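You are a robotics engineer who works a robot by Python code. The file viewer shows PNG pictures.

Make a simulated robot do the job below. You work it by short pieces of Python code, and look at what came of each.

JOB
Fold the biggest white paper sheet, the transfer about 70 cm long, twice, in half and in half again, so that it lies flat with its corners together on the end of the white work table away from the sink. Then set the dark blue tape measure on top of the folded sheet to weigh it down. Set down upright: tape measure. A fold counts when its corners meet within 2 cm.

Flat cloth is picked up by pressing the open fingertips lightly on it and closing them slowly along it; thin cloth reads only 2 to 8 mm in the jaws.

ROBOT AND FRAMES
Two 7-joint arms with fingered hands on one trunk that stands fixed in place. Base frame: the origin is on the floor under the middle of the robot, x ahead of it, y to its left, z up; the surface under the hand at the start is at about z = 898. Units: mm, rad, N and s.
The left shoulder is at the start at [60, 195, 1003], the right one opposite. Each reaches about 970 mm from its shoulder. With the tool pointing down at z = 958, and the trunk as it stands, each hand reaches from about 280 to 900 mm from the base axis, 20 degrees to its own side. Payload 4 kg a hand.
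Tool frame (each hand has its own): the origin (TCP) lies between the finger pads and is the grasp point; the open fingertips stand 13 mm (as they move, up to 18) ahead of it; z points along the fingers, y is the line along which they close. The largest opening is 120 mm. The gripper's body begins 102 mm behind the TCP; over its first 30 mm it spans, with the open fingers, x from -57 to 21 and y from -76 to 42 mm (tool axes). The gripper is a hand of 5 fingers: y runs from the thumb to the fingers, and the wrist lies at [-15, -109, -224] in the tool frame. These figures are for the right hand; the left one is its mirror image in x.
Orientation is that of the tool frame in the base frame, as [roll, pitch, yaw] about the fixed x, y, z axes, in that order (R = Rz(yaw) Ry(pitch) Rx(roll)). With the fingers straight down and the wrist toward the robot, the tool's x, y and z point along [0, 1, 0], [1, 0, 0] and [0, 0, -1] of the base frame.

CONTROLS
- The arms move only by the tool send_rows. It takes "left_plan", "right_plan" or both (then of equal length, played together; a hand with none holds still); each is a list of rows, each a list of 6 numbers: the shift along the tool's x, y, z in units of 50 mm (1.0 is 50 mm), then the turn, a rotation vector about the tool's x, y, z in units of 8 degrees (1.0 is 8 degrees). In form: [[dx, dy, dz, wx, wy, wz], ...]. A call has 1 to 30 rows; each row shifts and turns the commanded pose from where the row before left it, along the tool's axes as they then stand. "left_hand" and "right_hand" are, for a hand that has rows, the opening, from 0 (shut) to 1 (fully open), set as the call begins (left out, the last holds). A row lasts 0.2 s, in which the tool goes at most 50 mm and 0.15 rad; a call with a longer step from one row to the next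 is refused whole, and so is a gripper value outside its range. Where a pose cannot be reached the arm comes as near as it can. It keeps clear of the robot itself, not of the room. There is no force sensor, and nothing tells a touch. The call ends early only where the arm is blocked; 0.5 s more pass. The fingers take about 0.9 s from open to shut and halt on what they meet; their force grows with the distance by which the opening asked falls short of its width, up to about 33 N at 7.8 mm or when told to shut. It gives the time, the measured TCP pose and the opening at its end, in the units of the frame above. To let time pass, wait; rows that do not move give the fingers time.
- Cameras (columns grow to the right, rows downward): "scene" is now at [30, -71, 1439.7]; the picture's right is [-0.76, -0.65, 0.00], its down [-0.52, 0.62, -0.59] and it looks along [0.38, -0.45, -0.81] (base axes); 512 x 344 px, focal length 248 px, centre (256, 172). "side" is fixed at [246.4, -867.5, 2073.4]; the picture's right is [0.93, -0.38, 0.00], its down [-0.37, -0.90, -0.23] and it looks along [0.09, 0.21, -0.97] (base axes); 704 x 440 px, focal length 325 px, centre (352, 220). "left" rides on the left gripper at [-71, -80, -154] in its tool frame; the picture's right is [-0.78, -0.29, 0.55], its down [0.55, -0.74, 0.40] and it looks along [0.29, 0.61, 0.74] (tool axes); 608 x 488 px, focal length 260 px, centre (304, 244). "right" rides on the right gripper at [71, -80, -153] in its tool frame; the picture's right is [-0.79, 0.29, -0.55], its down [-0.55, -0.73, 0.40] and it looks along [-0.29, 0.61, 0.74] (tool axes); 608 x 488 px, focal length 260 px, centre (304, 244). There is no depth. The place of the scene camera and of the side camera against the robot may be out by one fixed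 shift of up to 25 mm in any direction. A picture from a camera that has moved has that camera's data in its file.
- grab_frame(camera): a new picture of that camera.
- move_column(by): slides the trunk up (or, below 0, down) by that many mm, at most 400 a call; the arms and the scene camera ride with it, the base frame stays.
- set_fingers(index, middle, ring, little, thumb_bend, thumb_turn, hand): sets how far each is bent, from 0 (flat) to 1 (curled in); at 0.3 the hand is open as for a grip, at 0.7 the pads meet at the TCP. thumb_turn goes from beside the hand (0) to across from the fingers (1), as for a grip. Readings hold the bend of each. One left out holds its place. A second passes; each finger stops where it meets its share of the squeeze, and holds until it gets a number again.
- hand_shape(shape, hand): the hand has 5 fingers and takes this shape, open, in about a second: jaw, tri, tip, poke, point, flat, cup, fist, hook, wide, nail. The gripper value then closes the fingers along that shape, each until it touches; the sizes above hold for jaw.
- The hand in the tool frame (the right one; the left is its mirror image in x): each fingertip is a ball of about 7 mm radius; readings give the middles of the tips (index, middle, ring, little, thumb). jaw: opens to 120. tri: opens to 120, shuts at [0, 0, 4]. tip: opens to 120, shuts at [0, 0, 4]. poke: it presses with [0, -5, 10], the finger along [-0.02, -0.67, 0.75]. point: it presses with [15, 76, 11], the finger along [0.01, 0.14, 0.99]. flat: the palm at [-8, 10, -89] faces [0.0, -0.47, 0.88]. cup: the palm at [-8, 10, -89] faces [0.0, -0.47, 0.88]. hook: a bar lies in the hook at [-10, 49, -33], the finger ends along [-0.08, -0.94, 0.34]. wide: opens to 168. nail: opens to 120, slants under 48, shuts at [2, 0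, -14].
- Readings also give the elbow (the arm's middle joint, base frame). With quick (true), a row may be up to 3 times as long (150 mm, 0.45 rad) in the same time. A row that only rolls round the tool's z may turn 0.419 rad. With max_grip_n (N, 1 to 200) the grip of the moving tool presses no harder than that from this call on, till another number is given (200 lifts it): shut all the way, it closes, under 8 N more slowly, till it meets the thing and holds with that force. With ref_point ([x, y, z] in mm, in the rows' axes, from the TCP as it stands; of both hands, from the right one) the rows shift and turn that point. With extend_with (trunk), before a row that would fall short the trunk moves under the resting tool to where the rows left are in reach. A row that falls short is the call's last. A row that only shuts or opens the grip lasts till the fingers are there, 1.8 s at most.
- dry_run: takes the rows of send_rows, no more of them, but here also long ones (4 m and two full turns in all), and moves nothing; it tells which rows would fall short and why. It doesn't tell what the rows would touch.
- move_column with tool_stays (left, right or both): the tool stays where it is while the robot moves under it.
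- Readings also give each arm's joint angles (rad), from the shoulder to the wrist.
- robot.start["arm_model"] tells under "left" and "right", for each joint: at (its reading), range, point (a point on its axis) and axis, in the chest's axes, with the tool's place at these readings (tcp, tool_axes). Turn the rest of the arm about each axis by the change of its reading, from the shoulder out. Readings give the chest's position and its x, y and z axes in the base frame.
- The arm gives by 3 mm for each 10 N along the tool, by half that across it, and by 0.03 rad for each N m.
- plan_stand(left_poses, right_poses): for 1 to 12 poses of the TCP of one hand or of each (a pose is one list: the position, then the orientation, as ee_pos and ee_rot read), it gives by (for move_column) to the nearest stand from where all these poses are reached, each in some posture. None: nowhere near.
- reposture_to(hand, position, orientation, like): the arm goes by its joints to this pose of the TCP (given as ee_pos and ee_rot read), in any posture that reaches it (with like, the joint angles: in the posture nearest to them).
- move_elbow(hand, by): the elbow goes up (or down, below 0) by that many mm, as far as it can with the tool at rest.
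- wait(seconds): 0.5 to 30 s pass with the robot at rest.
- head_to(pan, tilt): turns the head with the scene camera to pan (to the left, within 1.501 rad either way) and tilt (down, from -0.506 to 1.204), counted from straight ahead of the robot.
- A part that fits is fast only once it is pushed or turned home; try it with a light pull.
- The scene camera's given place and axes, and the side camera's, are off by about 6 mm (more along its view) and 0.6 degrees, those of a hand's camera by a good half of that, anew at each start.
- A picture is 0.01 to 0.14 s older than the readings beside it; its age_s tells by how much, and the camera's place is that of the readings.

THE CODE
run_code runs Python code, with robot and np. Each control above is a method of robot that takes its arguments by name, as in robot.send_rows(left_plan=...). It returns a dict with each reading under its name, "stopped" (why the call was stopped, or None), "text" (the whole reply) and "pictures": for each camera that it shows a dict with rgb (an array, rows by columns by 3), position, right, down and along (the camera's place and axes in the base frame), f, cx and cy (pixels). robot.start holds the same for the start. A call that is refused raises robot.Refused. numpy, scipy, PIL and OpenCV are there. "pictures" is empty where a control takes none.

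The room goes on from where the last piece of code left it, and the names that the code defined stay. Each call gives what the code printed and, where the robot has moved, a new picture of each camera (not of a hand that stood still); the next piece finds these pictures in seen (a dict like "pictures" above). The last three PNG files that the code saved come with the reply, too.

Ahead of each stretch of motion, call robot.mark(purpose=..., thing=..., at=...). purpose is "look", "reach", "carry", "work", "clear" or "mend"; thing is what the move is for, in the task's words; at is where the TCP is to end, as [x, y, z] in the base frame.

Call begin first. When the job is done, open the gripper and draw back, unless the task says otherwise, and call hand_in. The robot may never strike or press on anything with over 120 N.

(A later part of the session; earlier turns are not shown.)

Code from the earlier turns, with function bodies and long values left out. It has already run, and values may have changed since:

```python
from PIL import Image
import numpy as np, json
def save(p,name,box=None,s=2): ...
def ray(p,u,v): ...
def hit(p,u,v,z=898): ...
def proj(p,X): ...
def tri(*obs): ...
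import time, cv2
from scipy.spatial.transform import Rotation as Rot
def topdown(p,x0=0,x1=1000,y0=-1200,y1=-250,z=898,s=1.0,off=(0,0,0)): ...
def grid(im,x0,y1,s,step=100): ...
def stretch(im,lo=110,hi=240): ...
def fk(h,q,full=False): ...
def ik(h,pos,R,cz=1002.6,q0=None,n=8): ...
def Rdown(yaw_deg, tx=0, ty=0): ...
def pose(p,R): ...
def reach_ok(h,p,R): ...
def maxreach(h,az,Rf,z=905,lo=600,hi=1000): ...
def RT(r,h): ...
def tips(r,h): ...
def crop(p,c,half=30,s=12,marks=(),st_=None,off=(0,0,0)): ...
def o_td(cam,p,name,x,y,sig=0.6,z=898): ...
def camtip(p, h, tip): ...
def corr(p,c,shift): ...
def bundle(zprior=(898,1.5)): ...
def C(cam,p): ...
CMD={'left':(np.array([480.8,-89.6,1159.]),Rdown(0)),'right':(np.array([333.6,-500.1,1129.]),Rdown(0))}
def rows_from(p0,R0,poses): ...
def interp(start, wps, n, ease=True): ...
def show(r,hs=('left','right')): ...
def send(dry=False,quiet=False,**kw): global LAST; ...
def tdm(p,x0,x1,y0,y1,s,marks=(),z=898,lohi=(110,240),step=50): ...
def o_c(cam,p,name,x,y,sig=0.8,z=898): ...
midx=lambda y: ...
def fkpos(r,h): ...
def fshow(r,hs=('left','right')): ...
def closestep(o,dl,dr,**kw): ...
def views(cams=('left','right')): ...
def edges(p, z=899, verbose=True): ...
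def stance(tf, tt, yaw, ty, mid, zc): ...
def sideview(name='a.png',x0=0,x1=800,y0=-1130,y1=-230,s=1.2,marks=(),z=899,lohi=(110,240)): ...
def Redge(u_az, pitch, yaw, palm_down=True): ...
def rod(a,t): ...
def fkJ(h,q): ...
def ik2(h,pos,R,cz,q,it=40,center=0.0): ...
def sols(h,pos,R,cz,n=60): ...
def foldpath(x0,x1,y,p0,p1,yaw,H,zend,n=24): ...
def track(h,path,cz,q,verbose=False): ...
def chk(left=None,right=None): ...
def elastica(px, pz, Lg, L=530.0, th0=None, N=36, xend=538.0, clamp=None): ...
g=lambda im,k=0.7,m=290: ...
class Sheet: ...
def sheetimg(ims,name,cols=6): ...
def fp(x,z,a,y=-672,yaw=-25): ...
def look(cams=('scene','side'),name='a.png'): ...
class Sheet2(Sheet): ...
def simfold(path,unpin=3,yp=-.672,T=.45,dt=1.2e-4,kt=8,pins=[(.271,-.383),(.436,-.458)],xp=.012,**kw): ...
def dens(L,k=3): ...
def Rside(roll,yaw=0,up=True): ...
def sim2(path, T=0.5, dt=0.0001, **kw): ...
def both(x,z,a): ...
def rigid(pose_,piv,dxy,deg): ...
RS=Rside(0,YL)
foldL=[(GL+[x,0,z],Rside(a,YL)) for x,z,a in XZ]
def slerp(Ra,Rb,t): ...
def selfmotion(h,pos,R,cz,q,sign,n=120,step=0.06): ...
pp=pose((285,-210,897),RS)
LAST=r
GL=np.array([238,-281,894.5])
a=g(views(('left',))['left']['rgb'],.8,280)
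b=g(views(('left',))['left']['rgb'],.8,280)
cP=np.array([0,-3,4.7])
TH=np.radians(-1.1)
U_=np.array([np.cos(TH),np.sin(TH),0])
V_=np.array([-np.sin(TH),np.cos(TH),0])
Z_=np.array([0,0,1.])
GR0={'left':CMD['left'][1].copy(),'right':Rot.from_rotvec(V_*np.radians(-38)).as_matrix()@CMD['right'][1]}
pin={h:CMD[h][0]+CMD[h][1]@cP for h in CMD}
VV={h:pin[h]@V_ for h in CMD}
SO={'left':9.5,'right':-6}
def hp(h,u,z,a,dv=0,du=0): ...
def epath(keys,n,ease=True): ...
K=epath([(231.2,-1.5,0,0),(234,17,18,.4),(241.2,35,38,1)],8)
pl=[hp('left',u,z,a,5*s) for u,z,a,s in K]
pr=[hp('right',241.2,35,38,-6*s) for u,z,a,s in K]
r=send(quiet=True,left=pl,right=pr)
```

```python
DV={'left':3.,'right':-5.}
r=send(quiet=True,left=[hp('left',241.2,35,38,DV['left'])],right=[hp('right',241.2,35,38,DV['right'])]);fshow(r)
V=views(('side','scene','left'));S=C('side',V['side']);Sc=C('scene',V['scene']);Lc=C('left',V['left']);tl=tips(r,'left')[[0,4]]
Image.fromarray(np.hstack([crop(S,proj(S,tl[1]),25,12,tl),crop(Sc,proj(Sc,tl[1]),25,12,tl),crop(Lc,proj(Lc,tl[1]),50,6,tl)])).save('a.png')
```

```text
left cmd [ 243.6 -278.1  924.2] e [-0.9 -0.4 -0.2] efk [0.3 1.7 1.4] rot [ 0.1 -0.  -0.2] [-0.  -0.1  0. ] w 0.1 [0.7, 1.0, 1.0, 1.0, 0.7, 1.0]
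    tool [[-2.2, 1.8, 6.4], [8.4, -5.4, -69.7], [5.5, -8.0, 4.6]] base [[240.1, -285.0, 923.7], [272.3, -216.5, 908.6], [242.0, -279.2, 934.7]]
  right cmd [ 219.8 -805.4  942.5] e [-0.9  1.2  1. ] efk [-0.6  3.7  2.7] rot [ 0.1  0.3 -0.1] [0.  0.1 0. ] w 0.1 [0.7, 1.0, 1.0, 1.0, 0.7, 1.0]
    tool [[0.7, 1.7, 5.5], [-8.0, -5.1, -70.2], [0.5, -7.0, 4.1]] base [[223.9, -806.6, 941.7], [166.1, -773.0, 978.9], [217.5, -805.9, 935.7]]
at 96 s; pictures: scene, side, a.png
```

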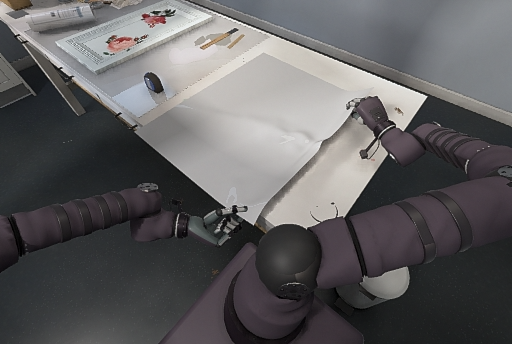

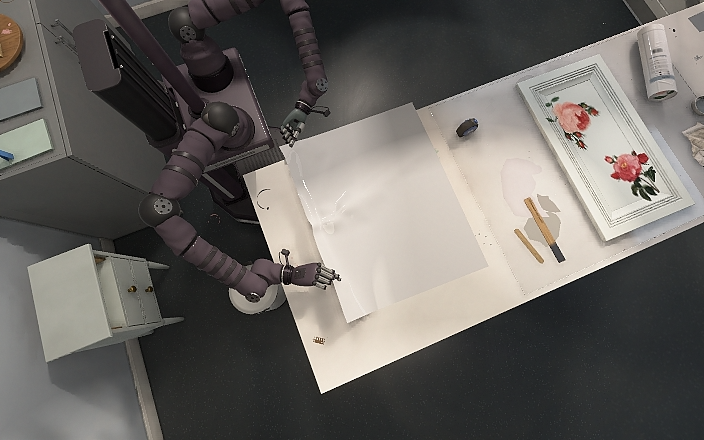

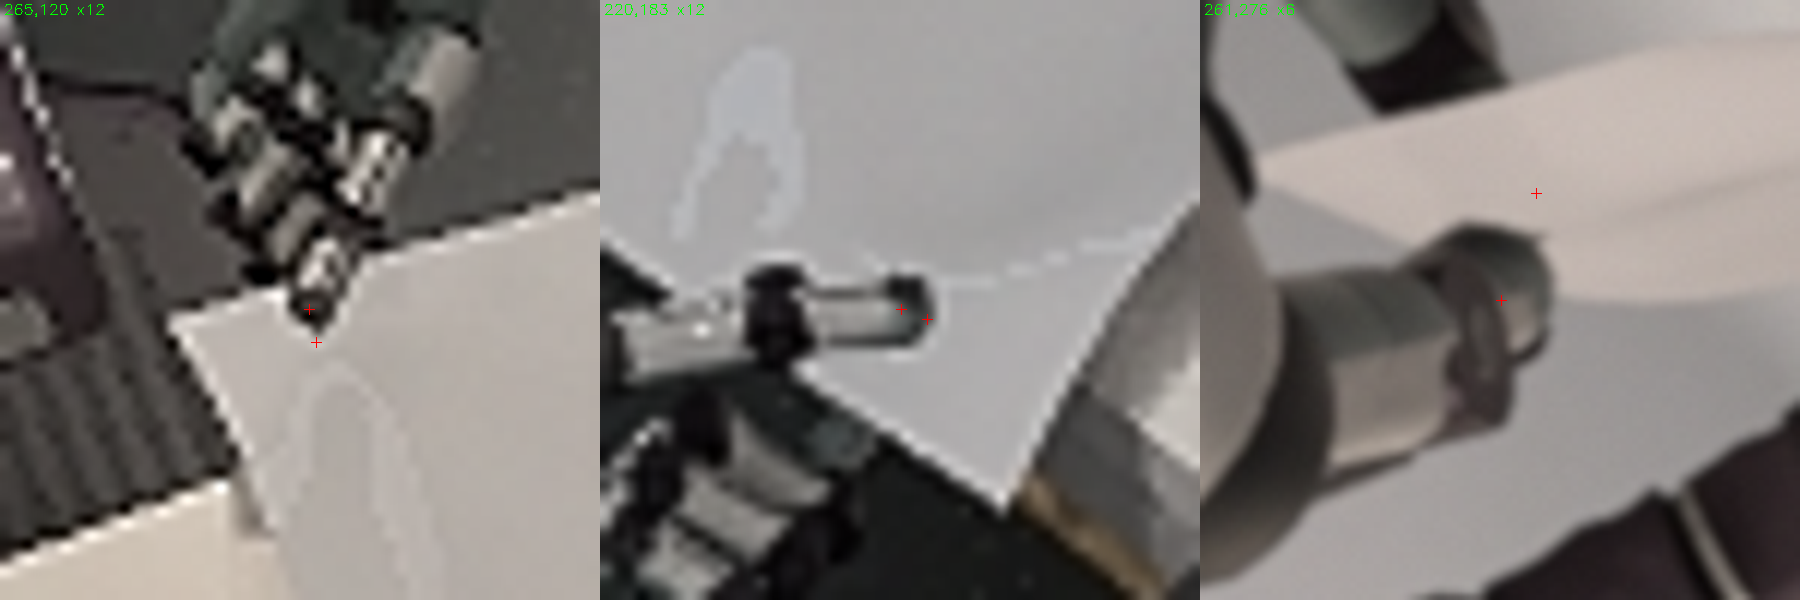

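```python
def two(keys,n,ease=True,dv=None):
    K=epath(keys,n,ease);dv=dv or DV
    return dict(left=[hp('left',u,z,a,dv['left']) for u,z,a in K],right=[hp('right',u,z,a,dv['right']) for u,z,a in K])
DV={'left':3.,'right':-4.}
keys=[(241.2,35,38),(261,80,58),(268,145,72),(258,225,78),(248,310,84),(298,285,100),(375,220,112),(445,140,114),(490,80,112)]
print(chk(**two(keys,28,False)))
robot.mark(purpose='work',thing='white paper sheet',at=[250,-805,1050])
r=send(quiet=True,max_grip_n=6,**two(keys[:3],10));fshow(r)
V=look(('scene','side'),'b.png')
```

```text
every row is in reach
  left cmd [ 263.6 -278.5 1031.5] e [ 1.3 -1.8  0.9] efk [0.9 0.4 2. ] rot [ 0.1 -0.2  0.1] [ 0.2 -0.1  0.1] w 0.1 [0.7, 1.0, 1.0, 1.0, 0.7, 1.0]
    tool [[-1.3, 3.1, 7.6], [8.0, -5.6, -70.6], [5.5, -8.0, 4.6]] base [[260.9, -287.3, 1034.4], [281.4, -217.4, 1003.1], [270.3, -281.2, 1041.7]]
  right cmd [ 252.4 -805.1 1054.4] e [0.  0.4 0.8] efk [-1.3  2.3  3.2] rot [ 0.2  0.2 -0.2] [ 0.2  0.1 -0.2] w 0.1 [0.69, 1.0, 1.0, 1.0, 0.7, 1.0]
    tool [[0.7, 4.0, 6.9], [-8.0, -5.1, -70.2], [-1.3, -6.4, 3.5]] base [[258.0, -807.9, 1050.5], [228.7, -774.0, 1114.5], [246.9, -807.5, 1051.1]]
at 102 s; pictures: scene, right, left, side, b.png
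```

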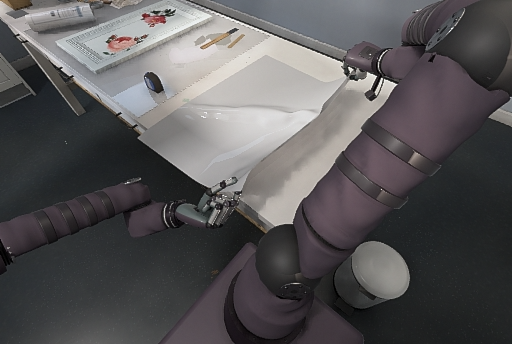

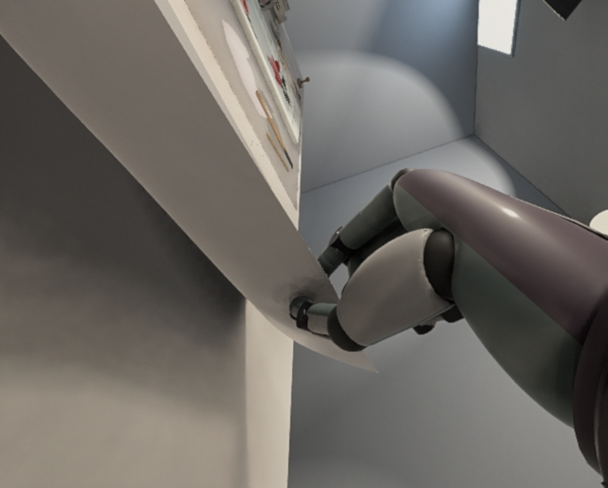

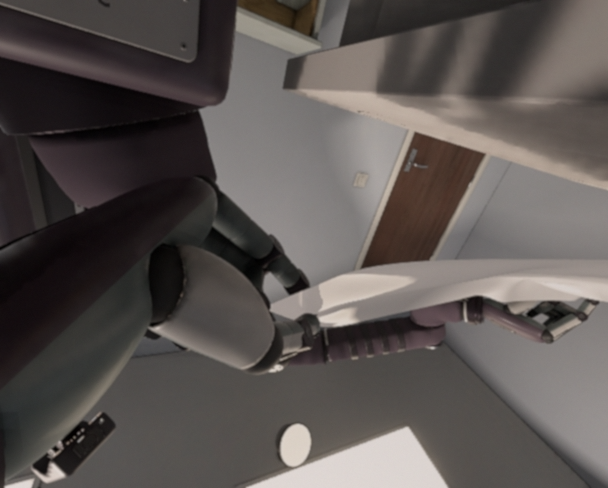

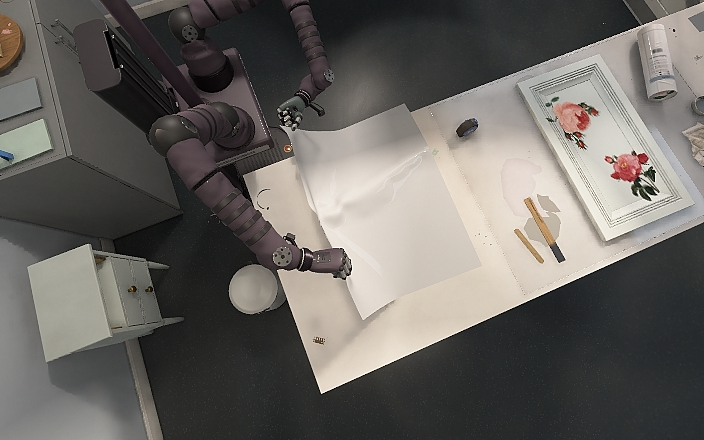

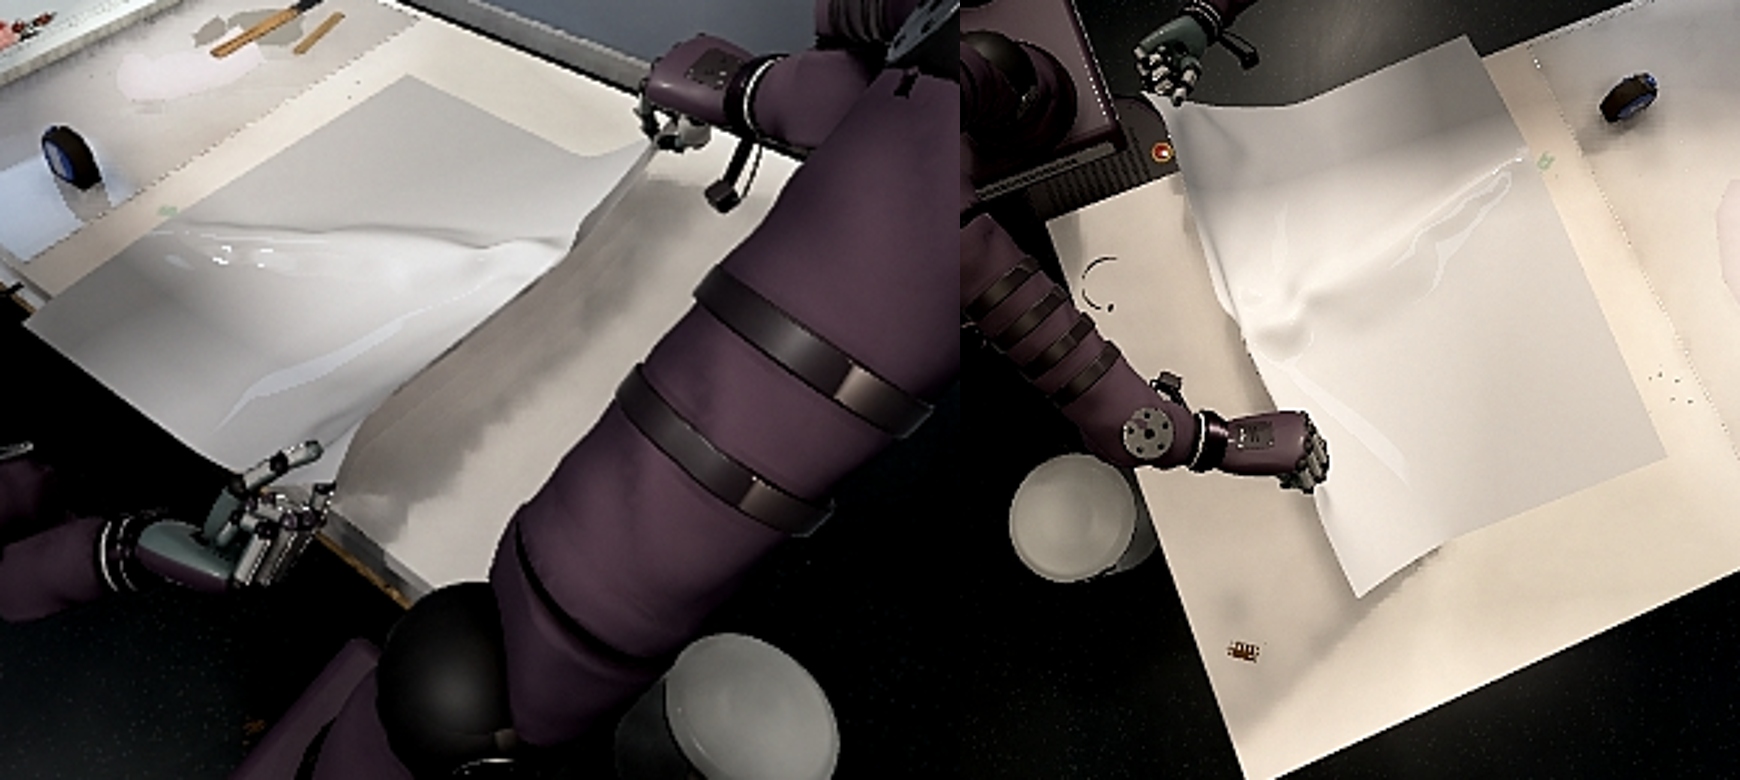

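```python
robot.mark(purpose='work',thing='white paper sheet',at=[232,-805,1219])
DV={'left':3.,'right':-5.5}
r=send(quiet=True,**two(keys[2:5],10));fshow(r)
V=look(('scene','side'),'b.png')
```

```text
left cmd [ 241.  -278.1 1196.6] e [-0.1 -1.8  0.5] efk [ 0.3 -1.2 -0.7] rot [ 0.2 -0.1  0.1] [ 0.2 -0.1  0.1] w 0.1 [0.7, 1.0, 1.0, 1.0, 0.7, 1.0]
    tool [[-1.3, 3.1, 7.6], [8.0, -5.6, -70.6], [5.5, -8.0, 4.6]] base [[237.4, -286.9, 1199.9], [250.8, -216.9, 1165.3], [248.1, -280.8, 1205.0]]
  right cmd [ 234.5 -806.2 1219.2] e [-0.6  1.2  1.9] efk [-0.5  1.8  0.9] rot [-0.   0.   0.1] [-0.2  0.1  0.2] w 0.1 [0.69, 1.0, 1.0, 1.0, 0.7, 1.0]
    tool [[0.7, 4.0, 6.9], [-8.0, -5.1, -70.2], [-2.1, -5.9, 3.8]] base [[238.5, -808.2, 1215.3], [222.7, -774.3, 1283.9], [228.2, -808.7, 1218.4]]
at 106 s; pictures: scene, right, left, side, b.png
```

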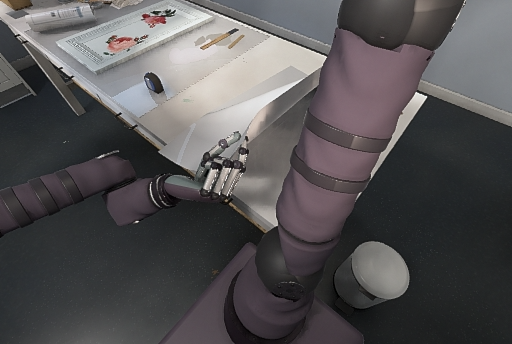

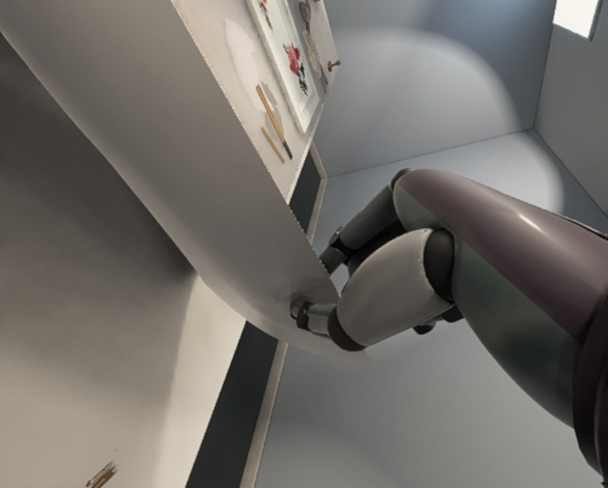

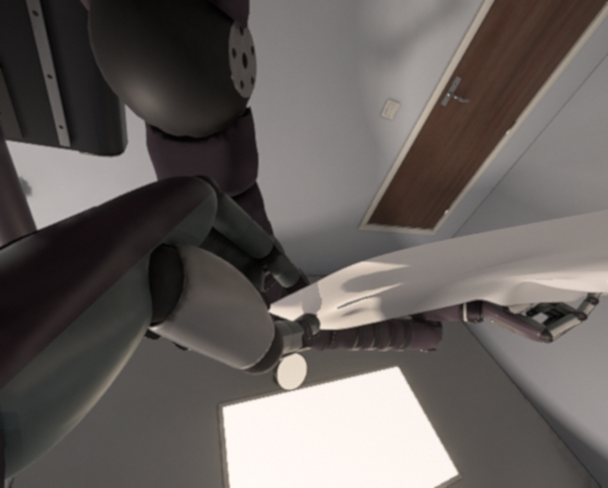

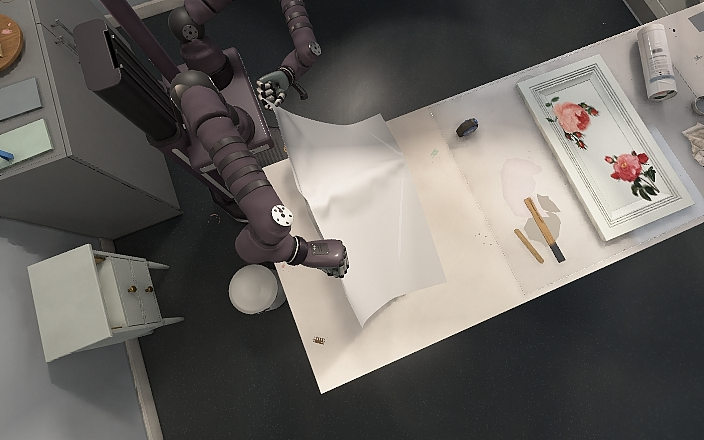

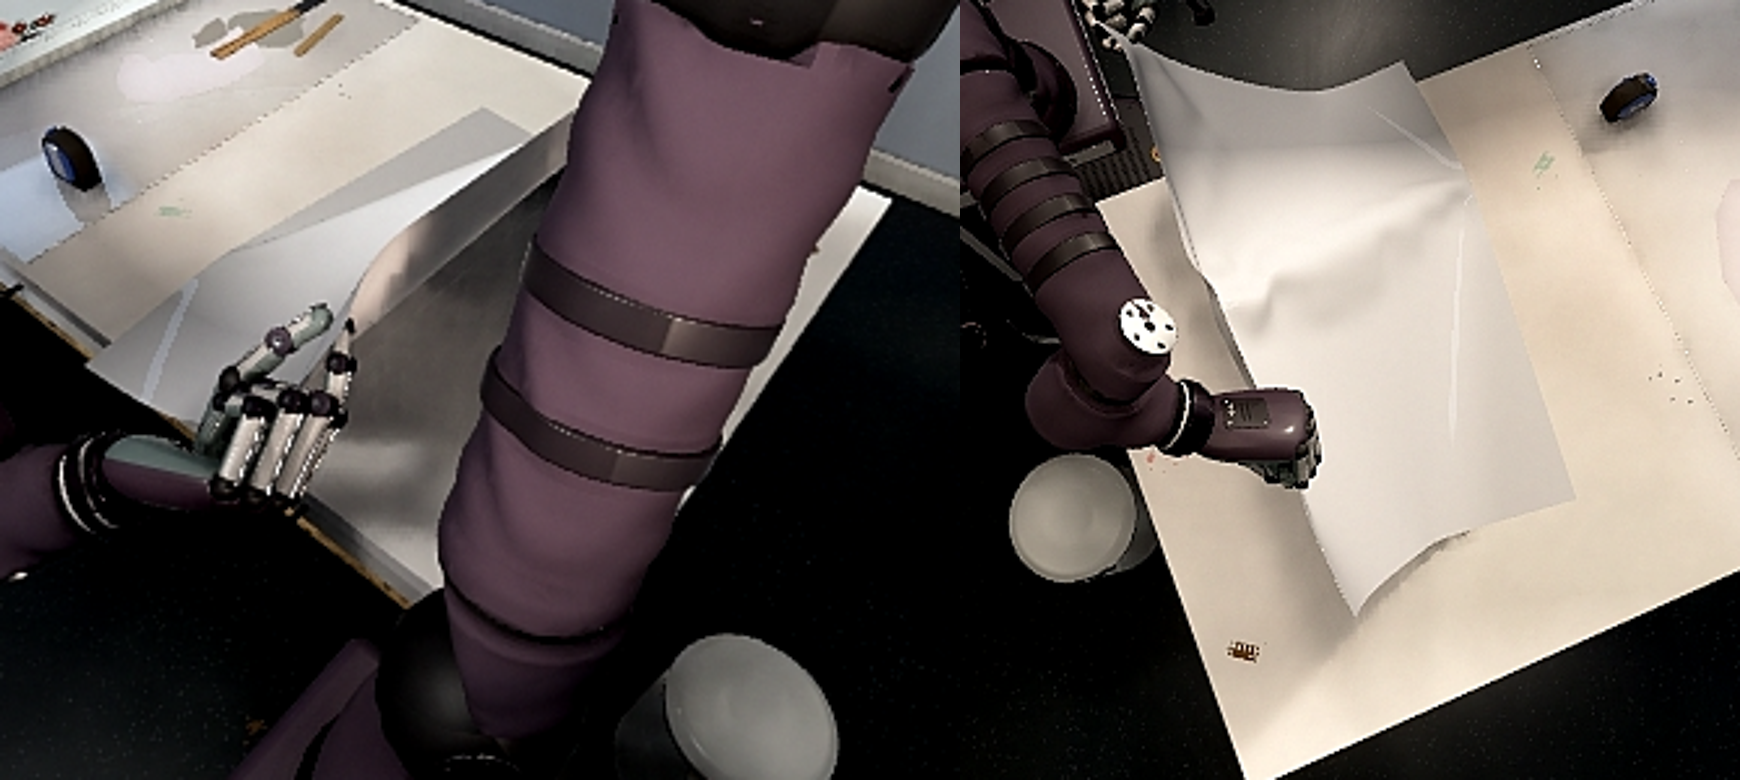

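```python
V=views(('side','scene'));S=C('side',V['side']);Sc=C('scene',V['scene'])
def planeview(p,y,x0=150,x1=800,z0=850,z1=1280,s=1.4,slope=0):
    X,Z=np.meshgrid(np.arange(x0,x1,1/s),np.arange(z1,z0,-1/s));d=np.stack([X,y+slope*(X-250),Z],-1)-p['position'];a=d@p['along']
    u=p['cx']+p['f']*(d@p['right'])/a-.5;v=p['cy']+p['f']*(d@p['down'])/a-.5
    return grid(np.ascontiguousarray(stretch(cv2.remap(p['rgb'],u.astype(np.float32),v.astype(np.float32),cv2.INTER_CUBIC),30,235)),x0,z1,s,100)
Image.fromarray(np.hstack([planeview(S,-260),planeview(Sc,-950)])).save('a.png')
Image.fromarray(tdm(S,100,800,-1030,-100,1.2,z=899,step=100,lohi=(120,235))).save('b.png')
```

```text
at 108 s; pictures: a.png, b.png
```

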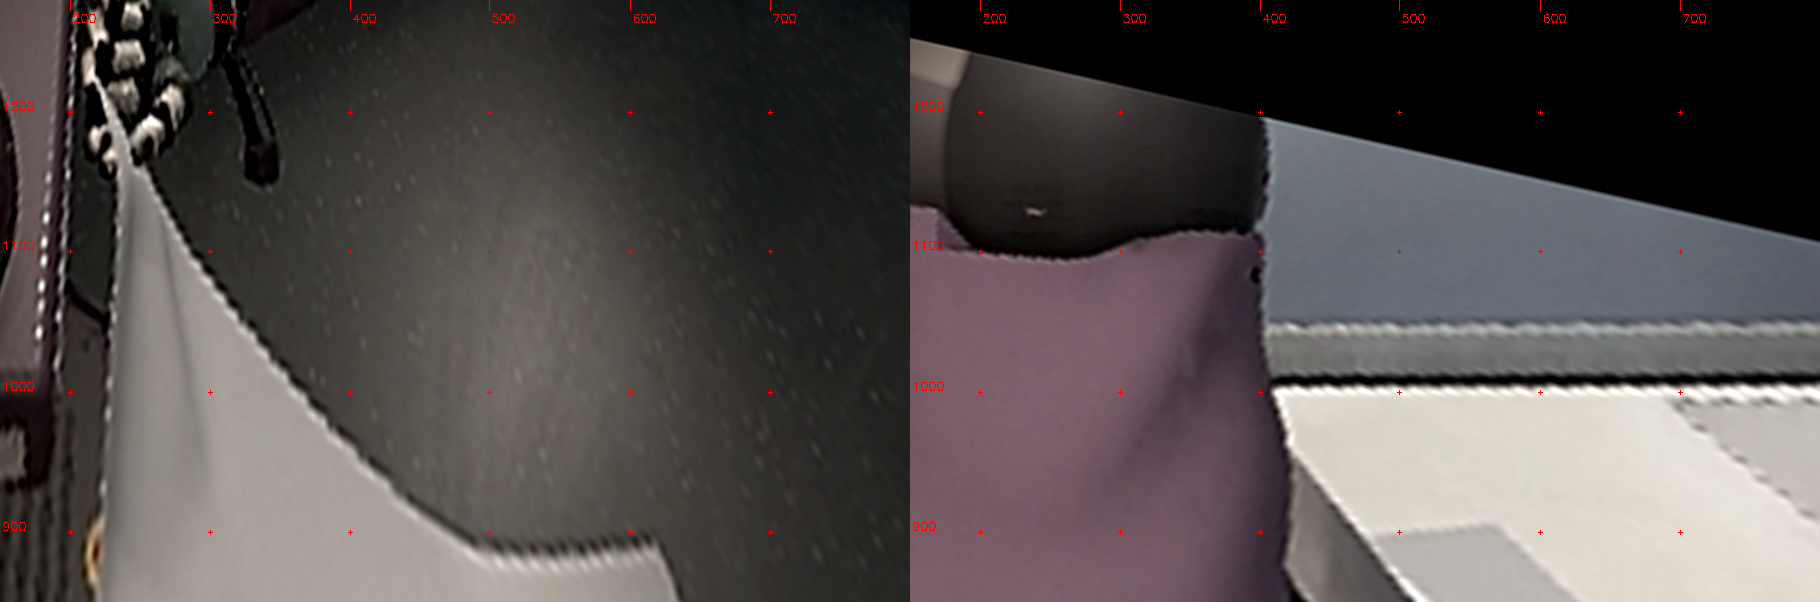

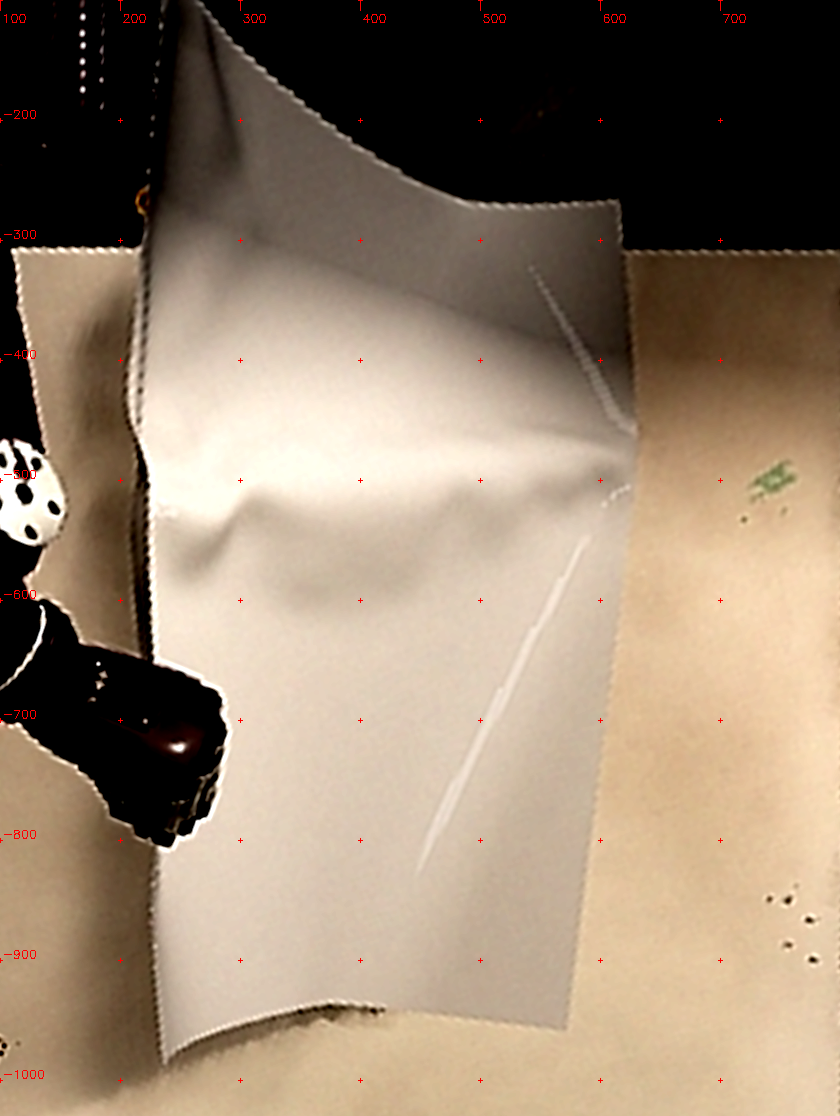

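```python
def el2(px,pz,Lg,th0=None,xend=430.,L=529.,N=36):
    t,X,Z,e=elastica(px,pz,Lg,L,th0,N,xend);H=elastica(px+1,pz,Lg,L,t,N,xend)[3]-e;Vv=elastica(px,pz+1,Lg,L,t,N,xend)[3]-e
    return t,X,Z,H,L-Vv
im=np.full((620,1800,3),255,np.uint8)
for j,Lg in enumerate((80,120,160)):
    t,X,Z,H,Nn=el2(248,310,Lg,np.linspace(0,1.2,36),615.);print('now',Lg,'angle',round(np.degrees(t[-1])),'H/N',round(H/Nn,2),'lying',int((Z<.5).sum()*14.7))
    cv2.polylines(im,[np.stack([600*j-60+X,600-Z],1).astype(np.int32)],False,(255,0,0),1)
    t=np.linspace(.6,1.6,36);out=[]
    for px,pz in [(250,470),(255,430),(270,390),(295,340),(325,285),(355,225),(380,165),(395,105),(400,50)]:
        t,X,Z,H,Nn=el2(px,pz,Lg,t);out.append((px,pz,round(np.degrees(t[-1])),float(round(H/Nn,2))))
        cv2.polylines(im,[np.stack([600*j-60+X,600-Z],1).astype(np.int32)],False,(0,0,0),1)
    print(out)
Image.fromarray(im).save('a.png')
for cz in (1102,1165):
    print(cz,[(z,round(ik2('right',*hp('right',250,z,80,-5.5),cz,LAST['right_joint angles'],60,1.)[0],1),round(ik2('left',*hp('left',250,z,80,3),cz,LAST['left_joint angles'],60,1.)[0],1)) for z in (430,470,500,530)])
```

```text
now 80 angle 70 H/N -1.54 lying 73
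[(250, 470, 85, -0.83), (255, 430, 89, -0.07), (270, 390, 95, 0.18), (295, 340, 105, 0.24), (325, 285, 118, 0.23), (355, 225, 133, 0.19), (380, 165, 150, 0.14), (395, 105, 167, 0.1), (400, 50, 183, 0.06)]
now 120 angle 70 H/N -0.93 lying 58
[(250, 470, 87, -0.1), (255, 430, 95, 0.19), (270, 390, 102, 0.31), (295, 340, 116, 0.32), (325, 285, 134, 0.28), (355, 225, 155, 0.22), (380, 165, 175, 0.16), (395, 105, 195, 0.09), (400, 50, 213, 0.03)]
now 160 angle 72 H/N -0.28 lying 44
[(250, 470, 90, 0.13), (255, 430, 100, 0.29), (270, 390, 108, 0.39), (295, 340, 124, 0.37), (325, 285, 143, 0.3), (355, 225, 164, 0.21), (380, 165, 185, 0.11), (395, 105, 206, 0.01), (400, 50, 225, -0.09)]
1102 [(430, np.float64(0.0), np.float64(0.0)), (470, np.float64(0.0), np.float64(0.0)), (500, np.float64(0.0), np.float64(0.0)), (530, np.float64(0.2), np.float64(0.0))]
1165 [(430, np.float64(0.0), np.float64(0.0)), (470, np.float64(0.0), np.float64(0.0)), (500, np.float64(0.0), np.float64(0.0)), (530, np.float64(0.0), np.float64(0.0))]
at 108 s; pictures: a.png
```

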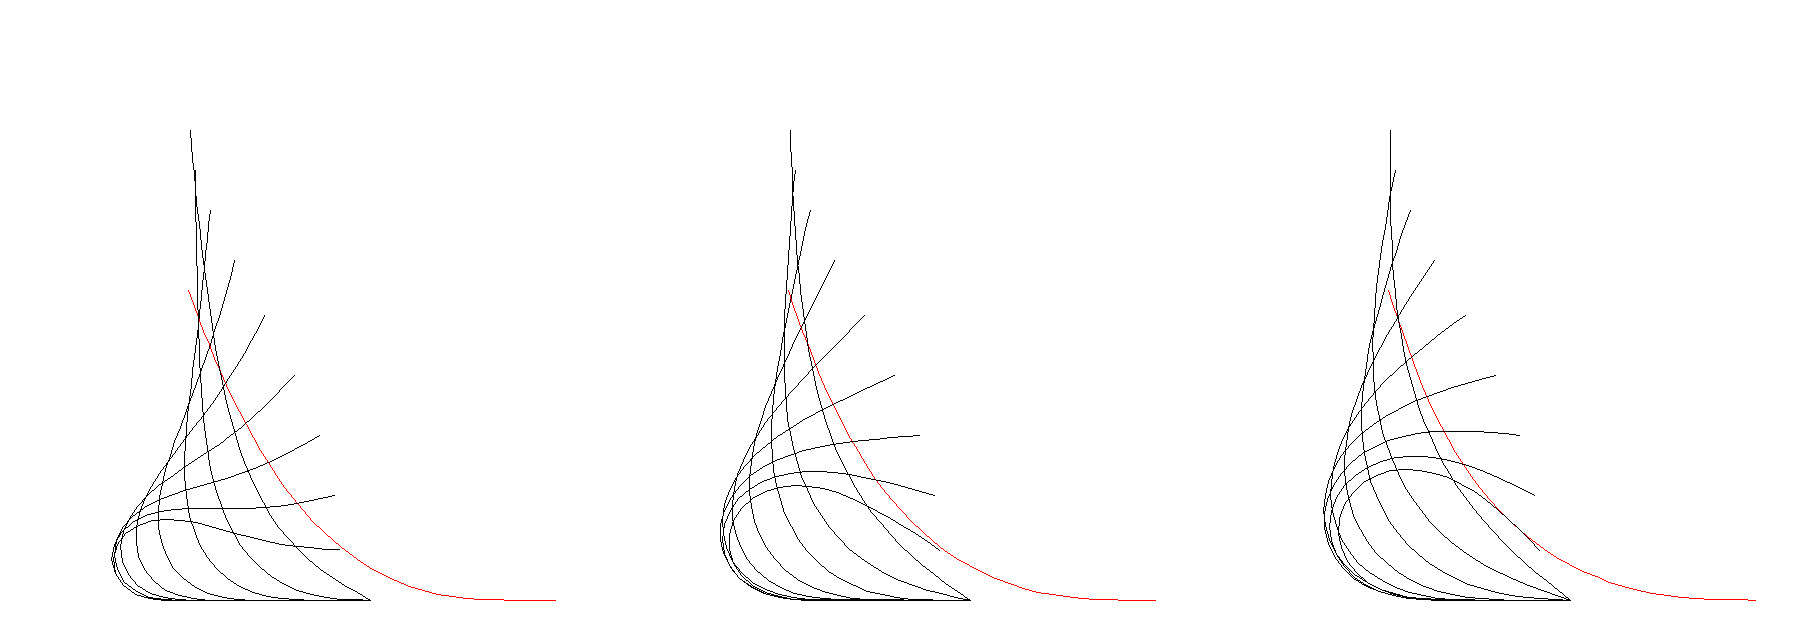

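```python
kw=two([(248,310,84),(250,400,80),(252,480,82)],10)
print(chk(**kw))
robot.mark(purpose='work',thing='white paper sheet',at=list(map(float,kw['right'][-1][0])))
r=send(quiet=True,**kw);fshow(r)
V=look(('scene','side'),'b.png');S=C('side',V['side'])
Image.fromarray(np.hstack([planeview(S,-260,150,600,850,1420),tdm(S,100,700,-1030,-232,1.0,z=899,step=100,lohi=(60,235))])).save('a.png')
```

```text
every row is in reach
  left cmd [ 245.4 -278.1 1366.6] e [ 0.2 -1.6 -0.7] efk [-1.8  0.8  0.7] rot [-0.1 -0.   0. ] [-0.  -0.1  0.1] w 0.1 [0.7, 1.0, 1.0, 1.0, 0.7, 1.0]
    tool [[-1.3, 3.1, 7.6], [8.0, -5.6, -70.6], [5.5, -8.0, 4.6]] base [[241.9, -286.7, 1368.6], [257.0, -216.8, 1334.3], [252.5, -280.6, 1374.1]]
  right cmd [ 238.1 -806.3 1389.3] e [-0.9  1.7  0.6] efk [-1.6  3.9  2.2] rot [-0.3 -0.2 -0.2] [-0.3 -0.2 -0. ] w 0.1 [0.7, 1.0, 1.0, 1.0, 0.7, 1.0]
    tool [[0.7, 4.0, 6.9], [-8.0, -5.1, -70.2], [-2.1, -5.9, 3.8]] base [[242.0, -807.8, 1384.3], [223.6, -773.6, 1452.1], [231.6, -808.3, 1387.0]]
at 112 s; pictures: scene, right, left, side, b.png, a.png
```

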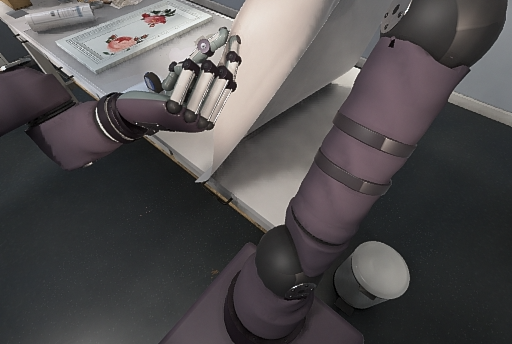

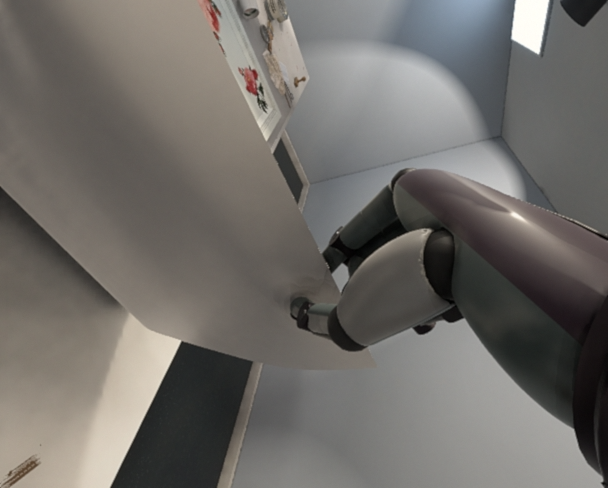

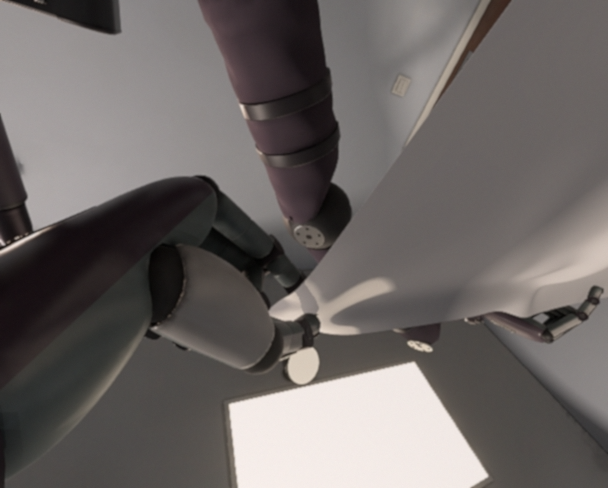

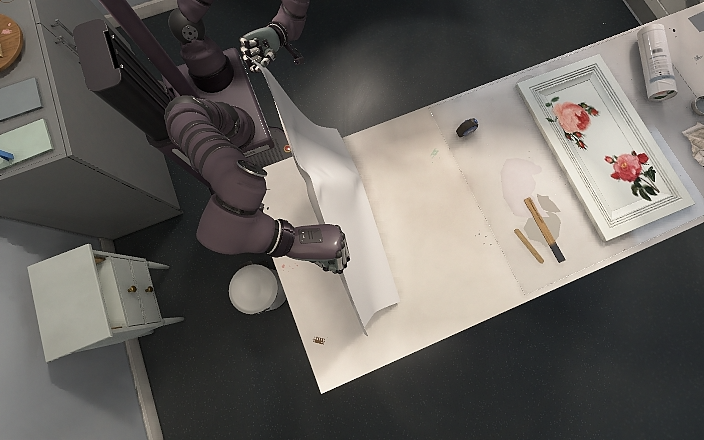

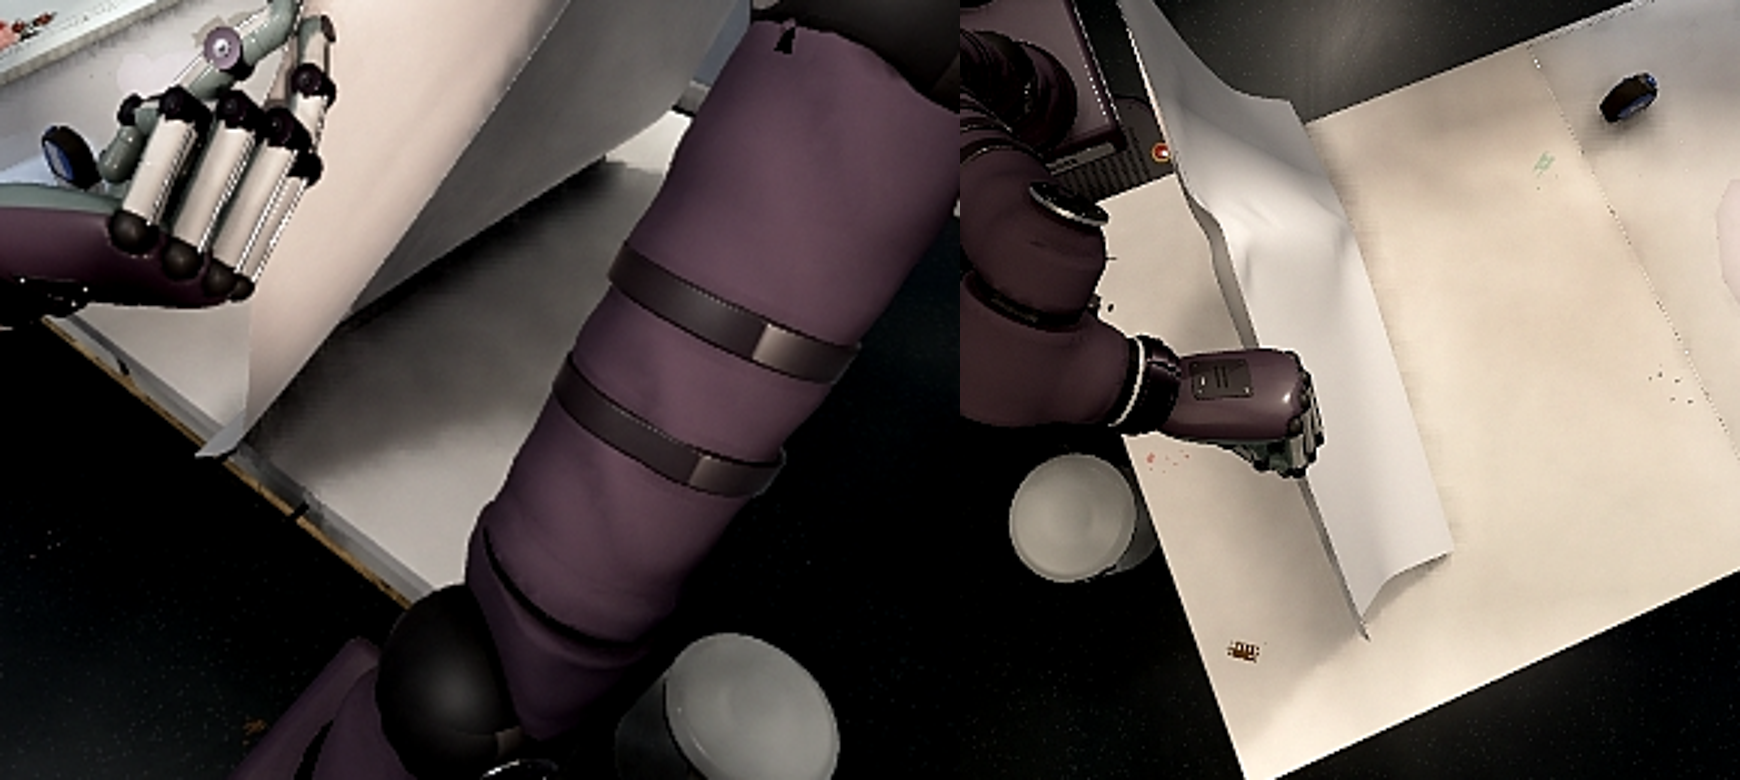

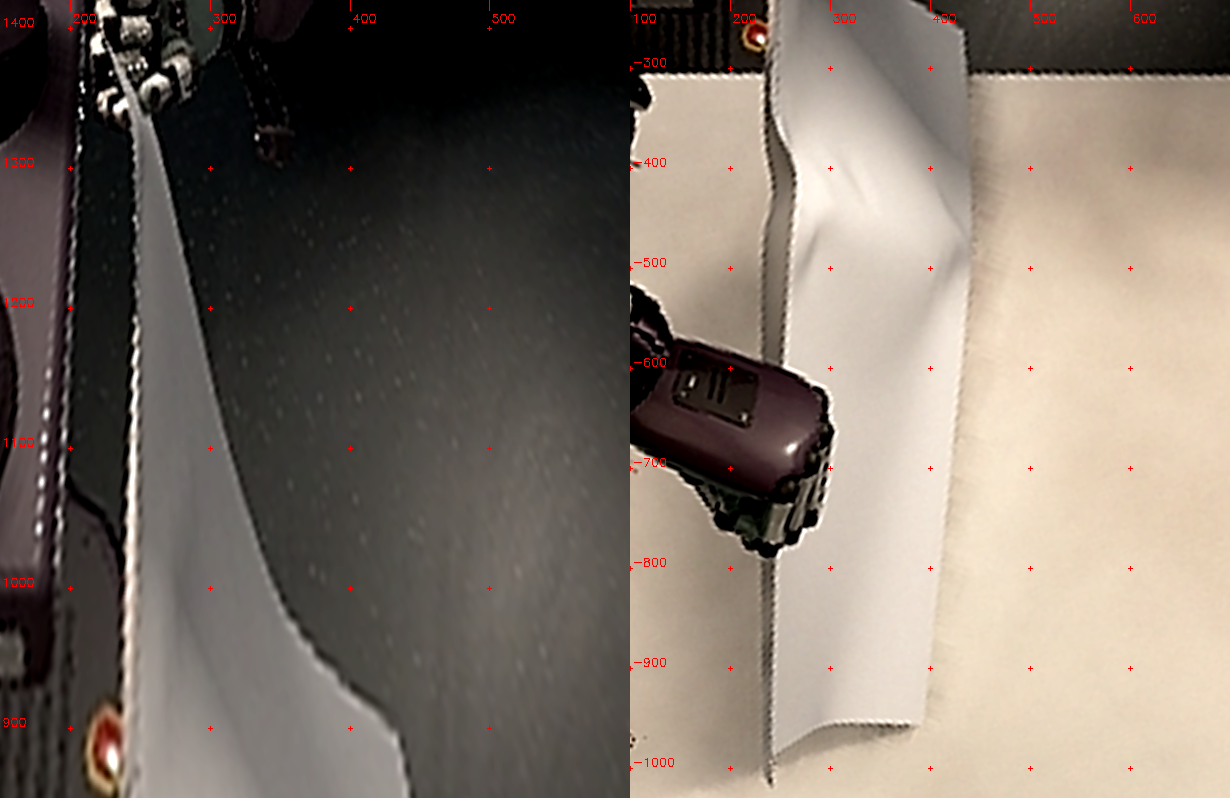

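```python
kw=two([(252,480,82),(256,430,88),(266,380,96)],8)
print(chk(**kw))
robot.mark(purpose='work',thing='white paper sheet',at=list(map(float,kw['right'][-1][0])))
r=send(quiet=True,**kw);fshow(r)
V=look(('scene','side'),'b.png');S=C('side',V['side'])
Image.fromarray(np.hstack([planeview(S,-260,150,600,850,1420),tdm(S,100,700,-1030,-232,1.0,z=899,step=100,lohi=(60,235))])).save('a.png')
```

```text
every row is in reach
  left cmd [ 256.5 -278.4 1267.3] e [ 0.2 -1.5  0. ] efk [ 0.7 -1.3 -0.4] rot [ 0.3  0.1 -0.1] [0.2 0.1 0. ] w 0.1 [0.7, 1.0, 1.0, 1.0, 0.7, 1.0]
    tool [[-1.3, 3.1, 7.6], [8.0, -5.6, -70.6], [5.5, -8.0, 4.6]] base [[253.9, -286.9, 1270.8], [259.6, -216.9, 1234.1], [265.4, -280.8, 1273.5]]
  right cmd [ 254.6 -806.6 1288.6] e [0.  1.  1.5] efk [0.8 1.7 2.1] rot [-0.1  0.2 -0.1] [-0.2  0.1 -0.1] w 0.1 [0.69, 1.0, 1.0, 1.0, 0.7, 1.0]
    tool [[0.7, 4.0, 6.9], [-8.0, -5.1, -70.2], [-2.1, -5.9, 3.8]] base [[257.9, -808.7, 1283.5], [256.8, -775.4, 1354.1], [248.4, -809.3, 1288.6]]
at 117 s; pictures: scene, right, left, side, b.png, a.png
```

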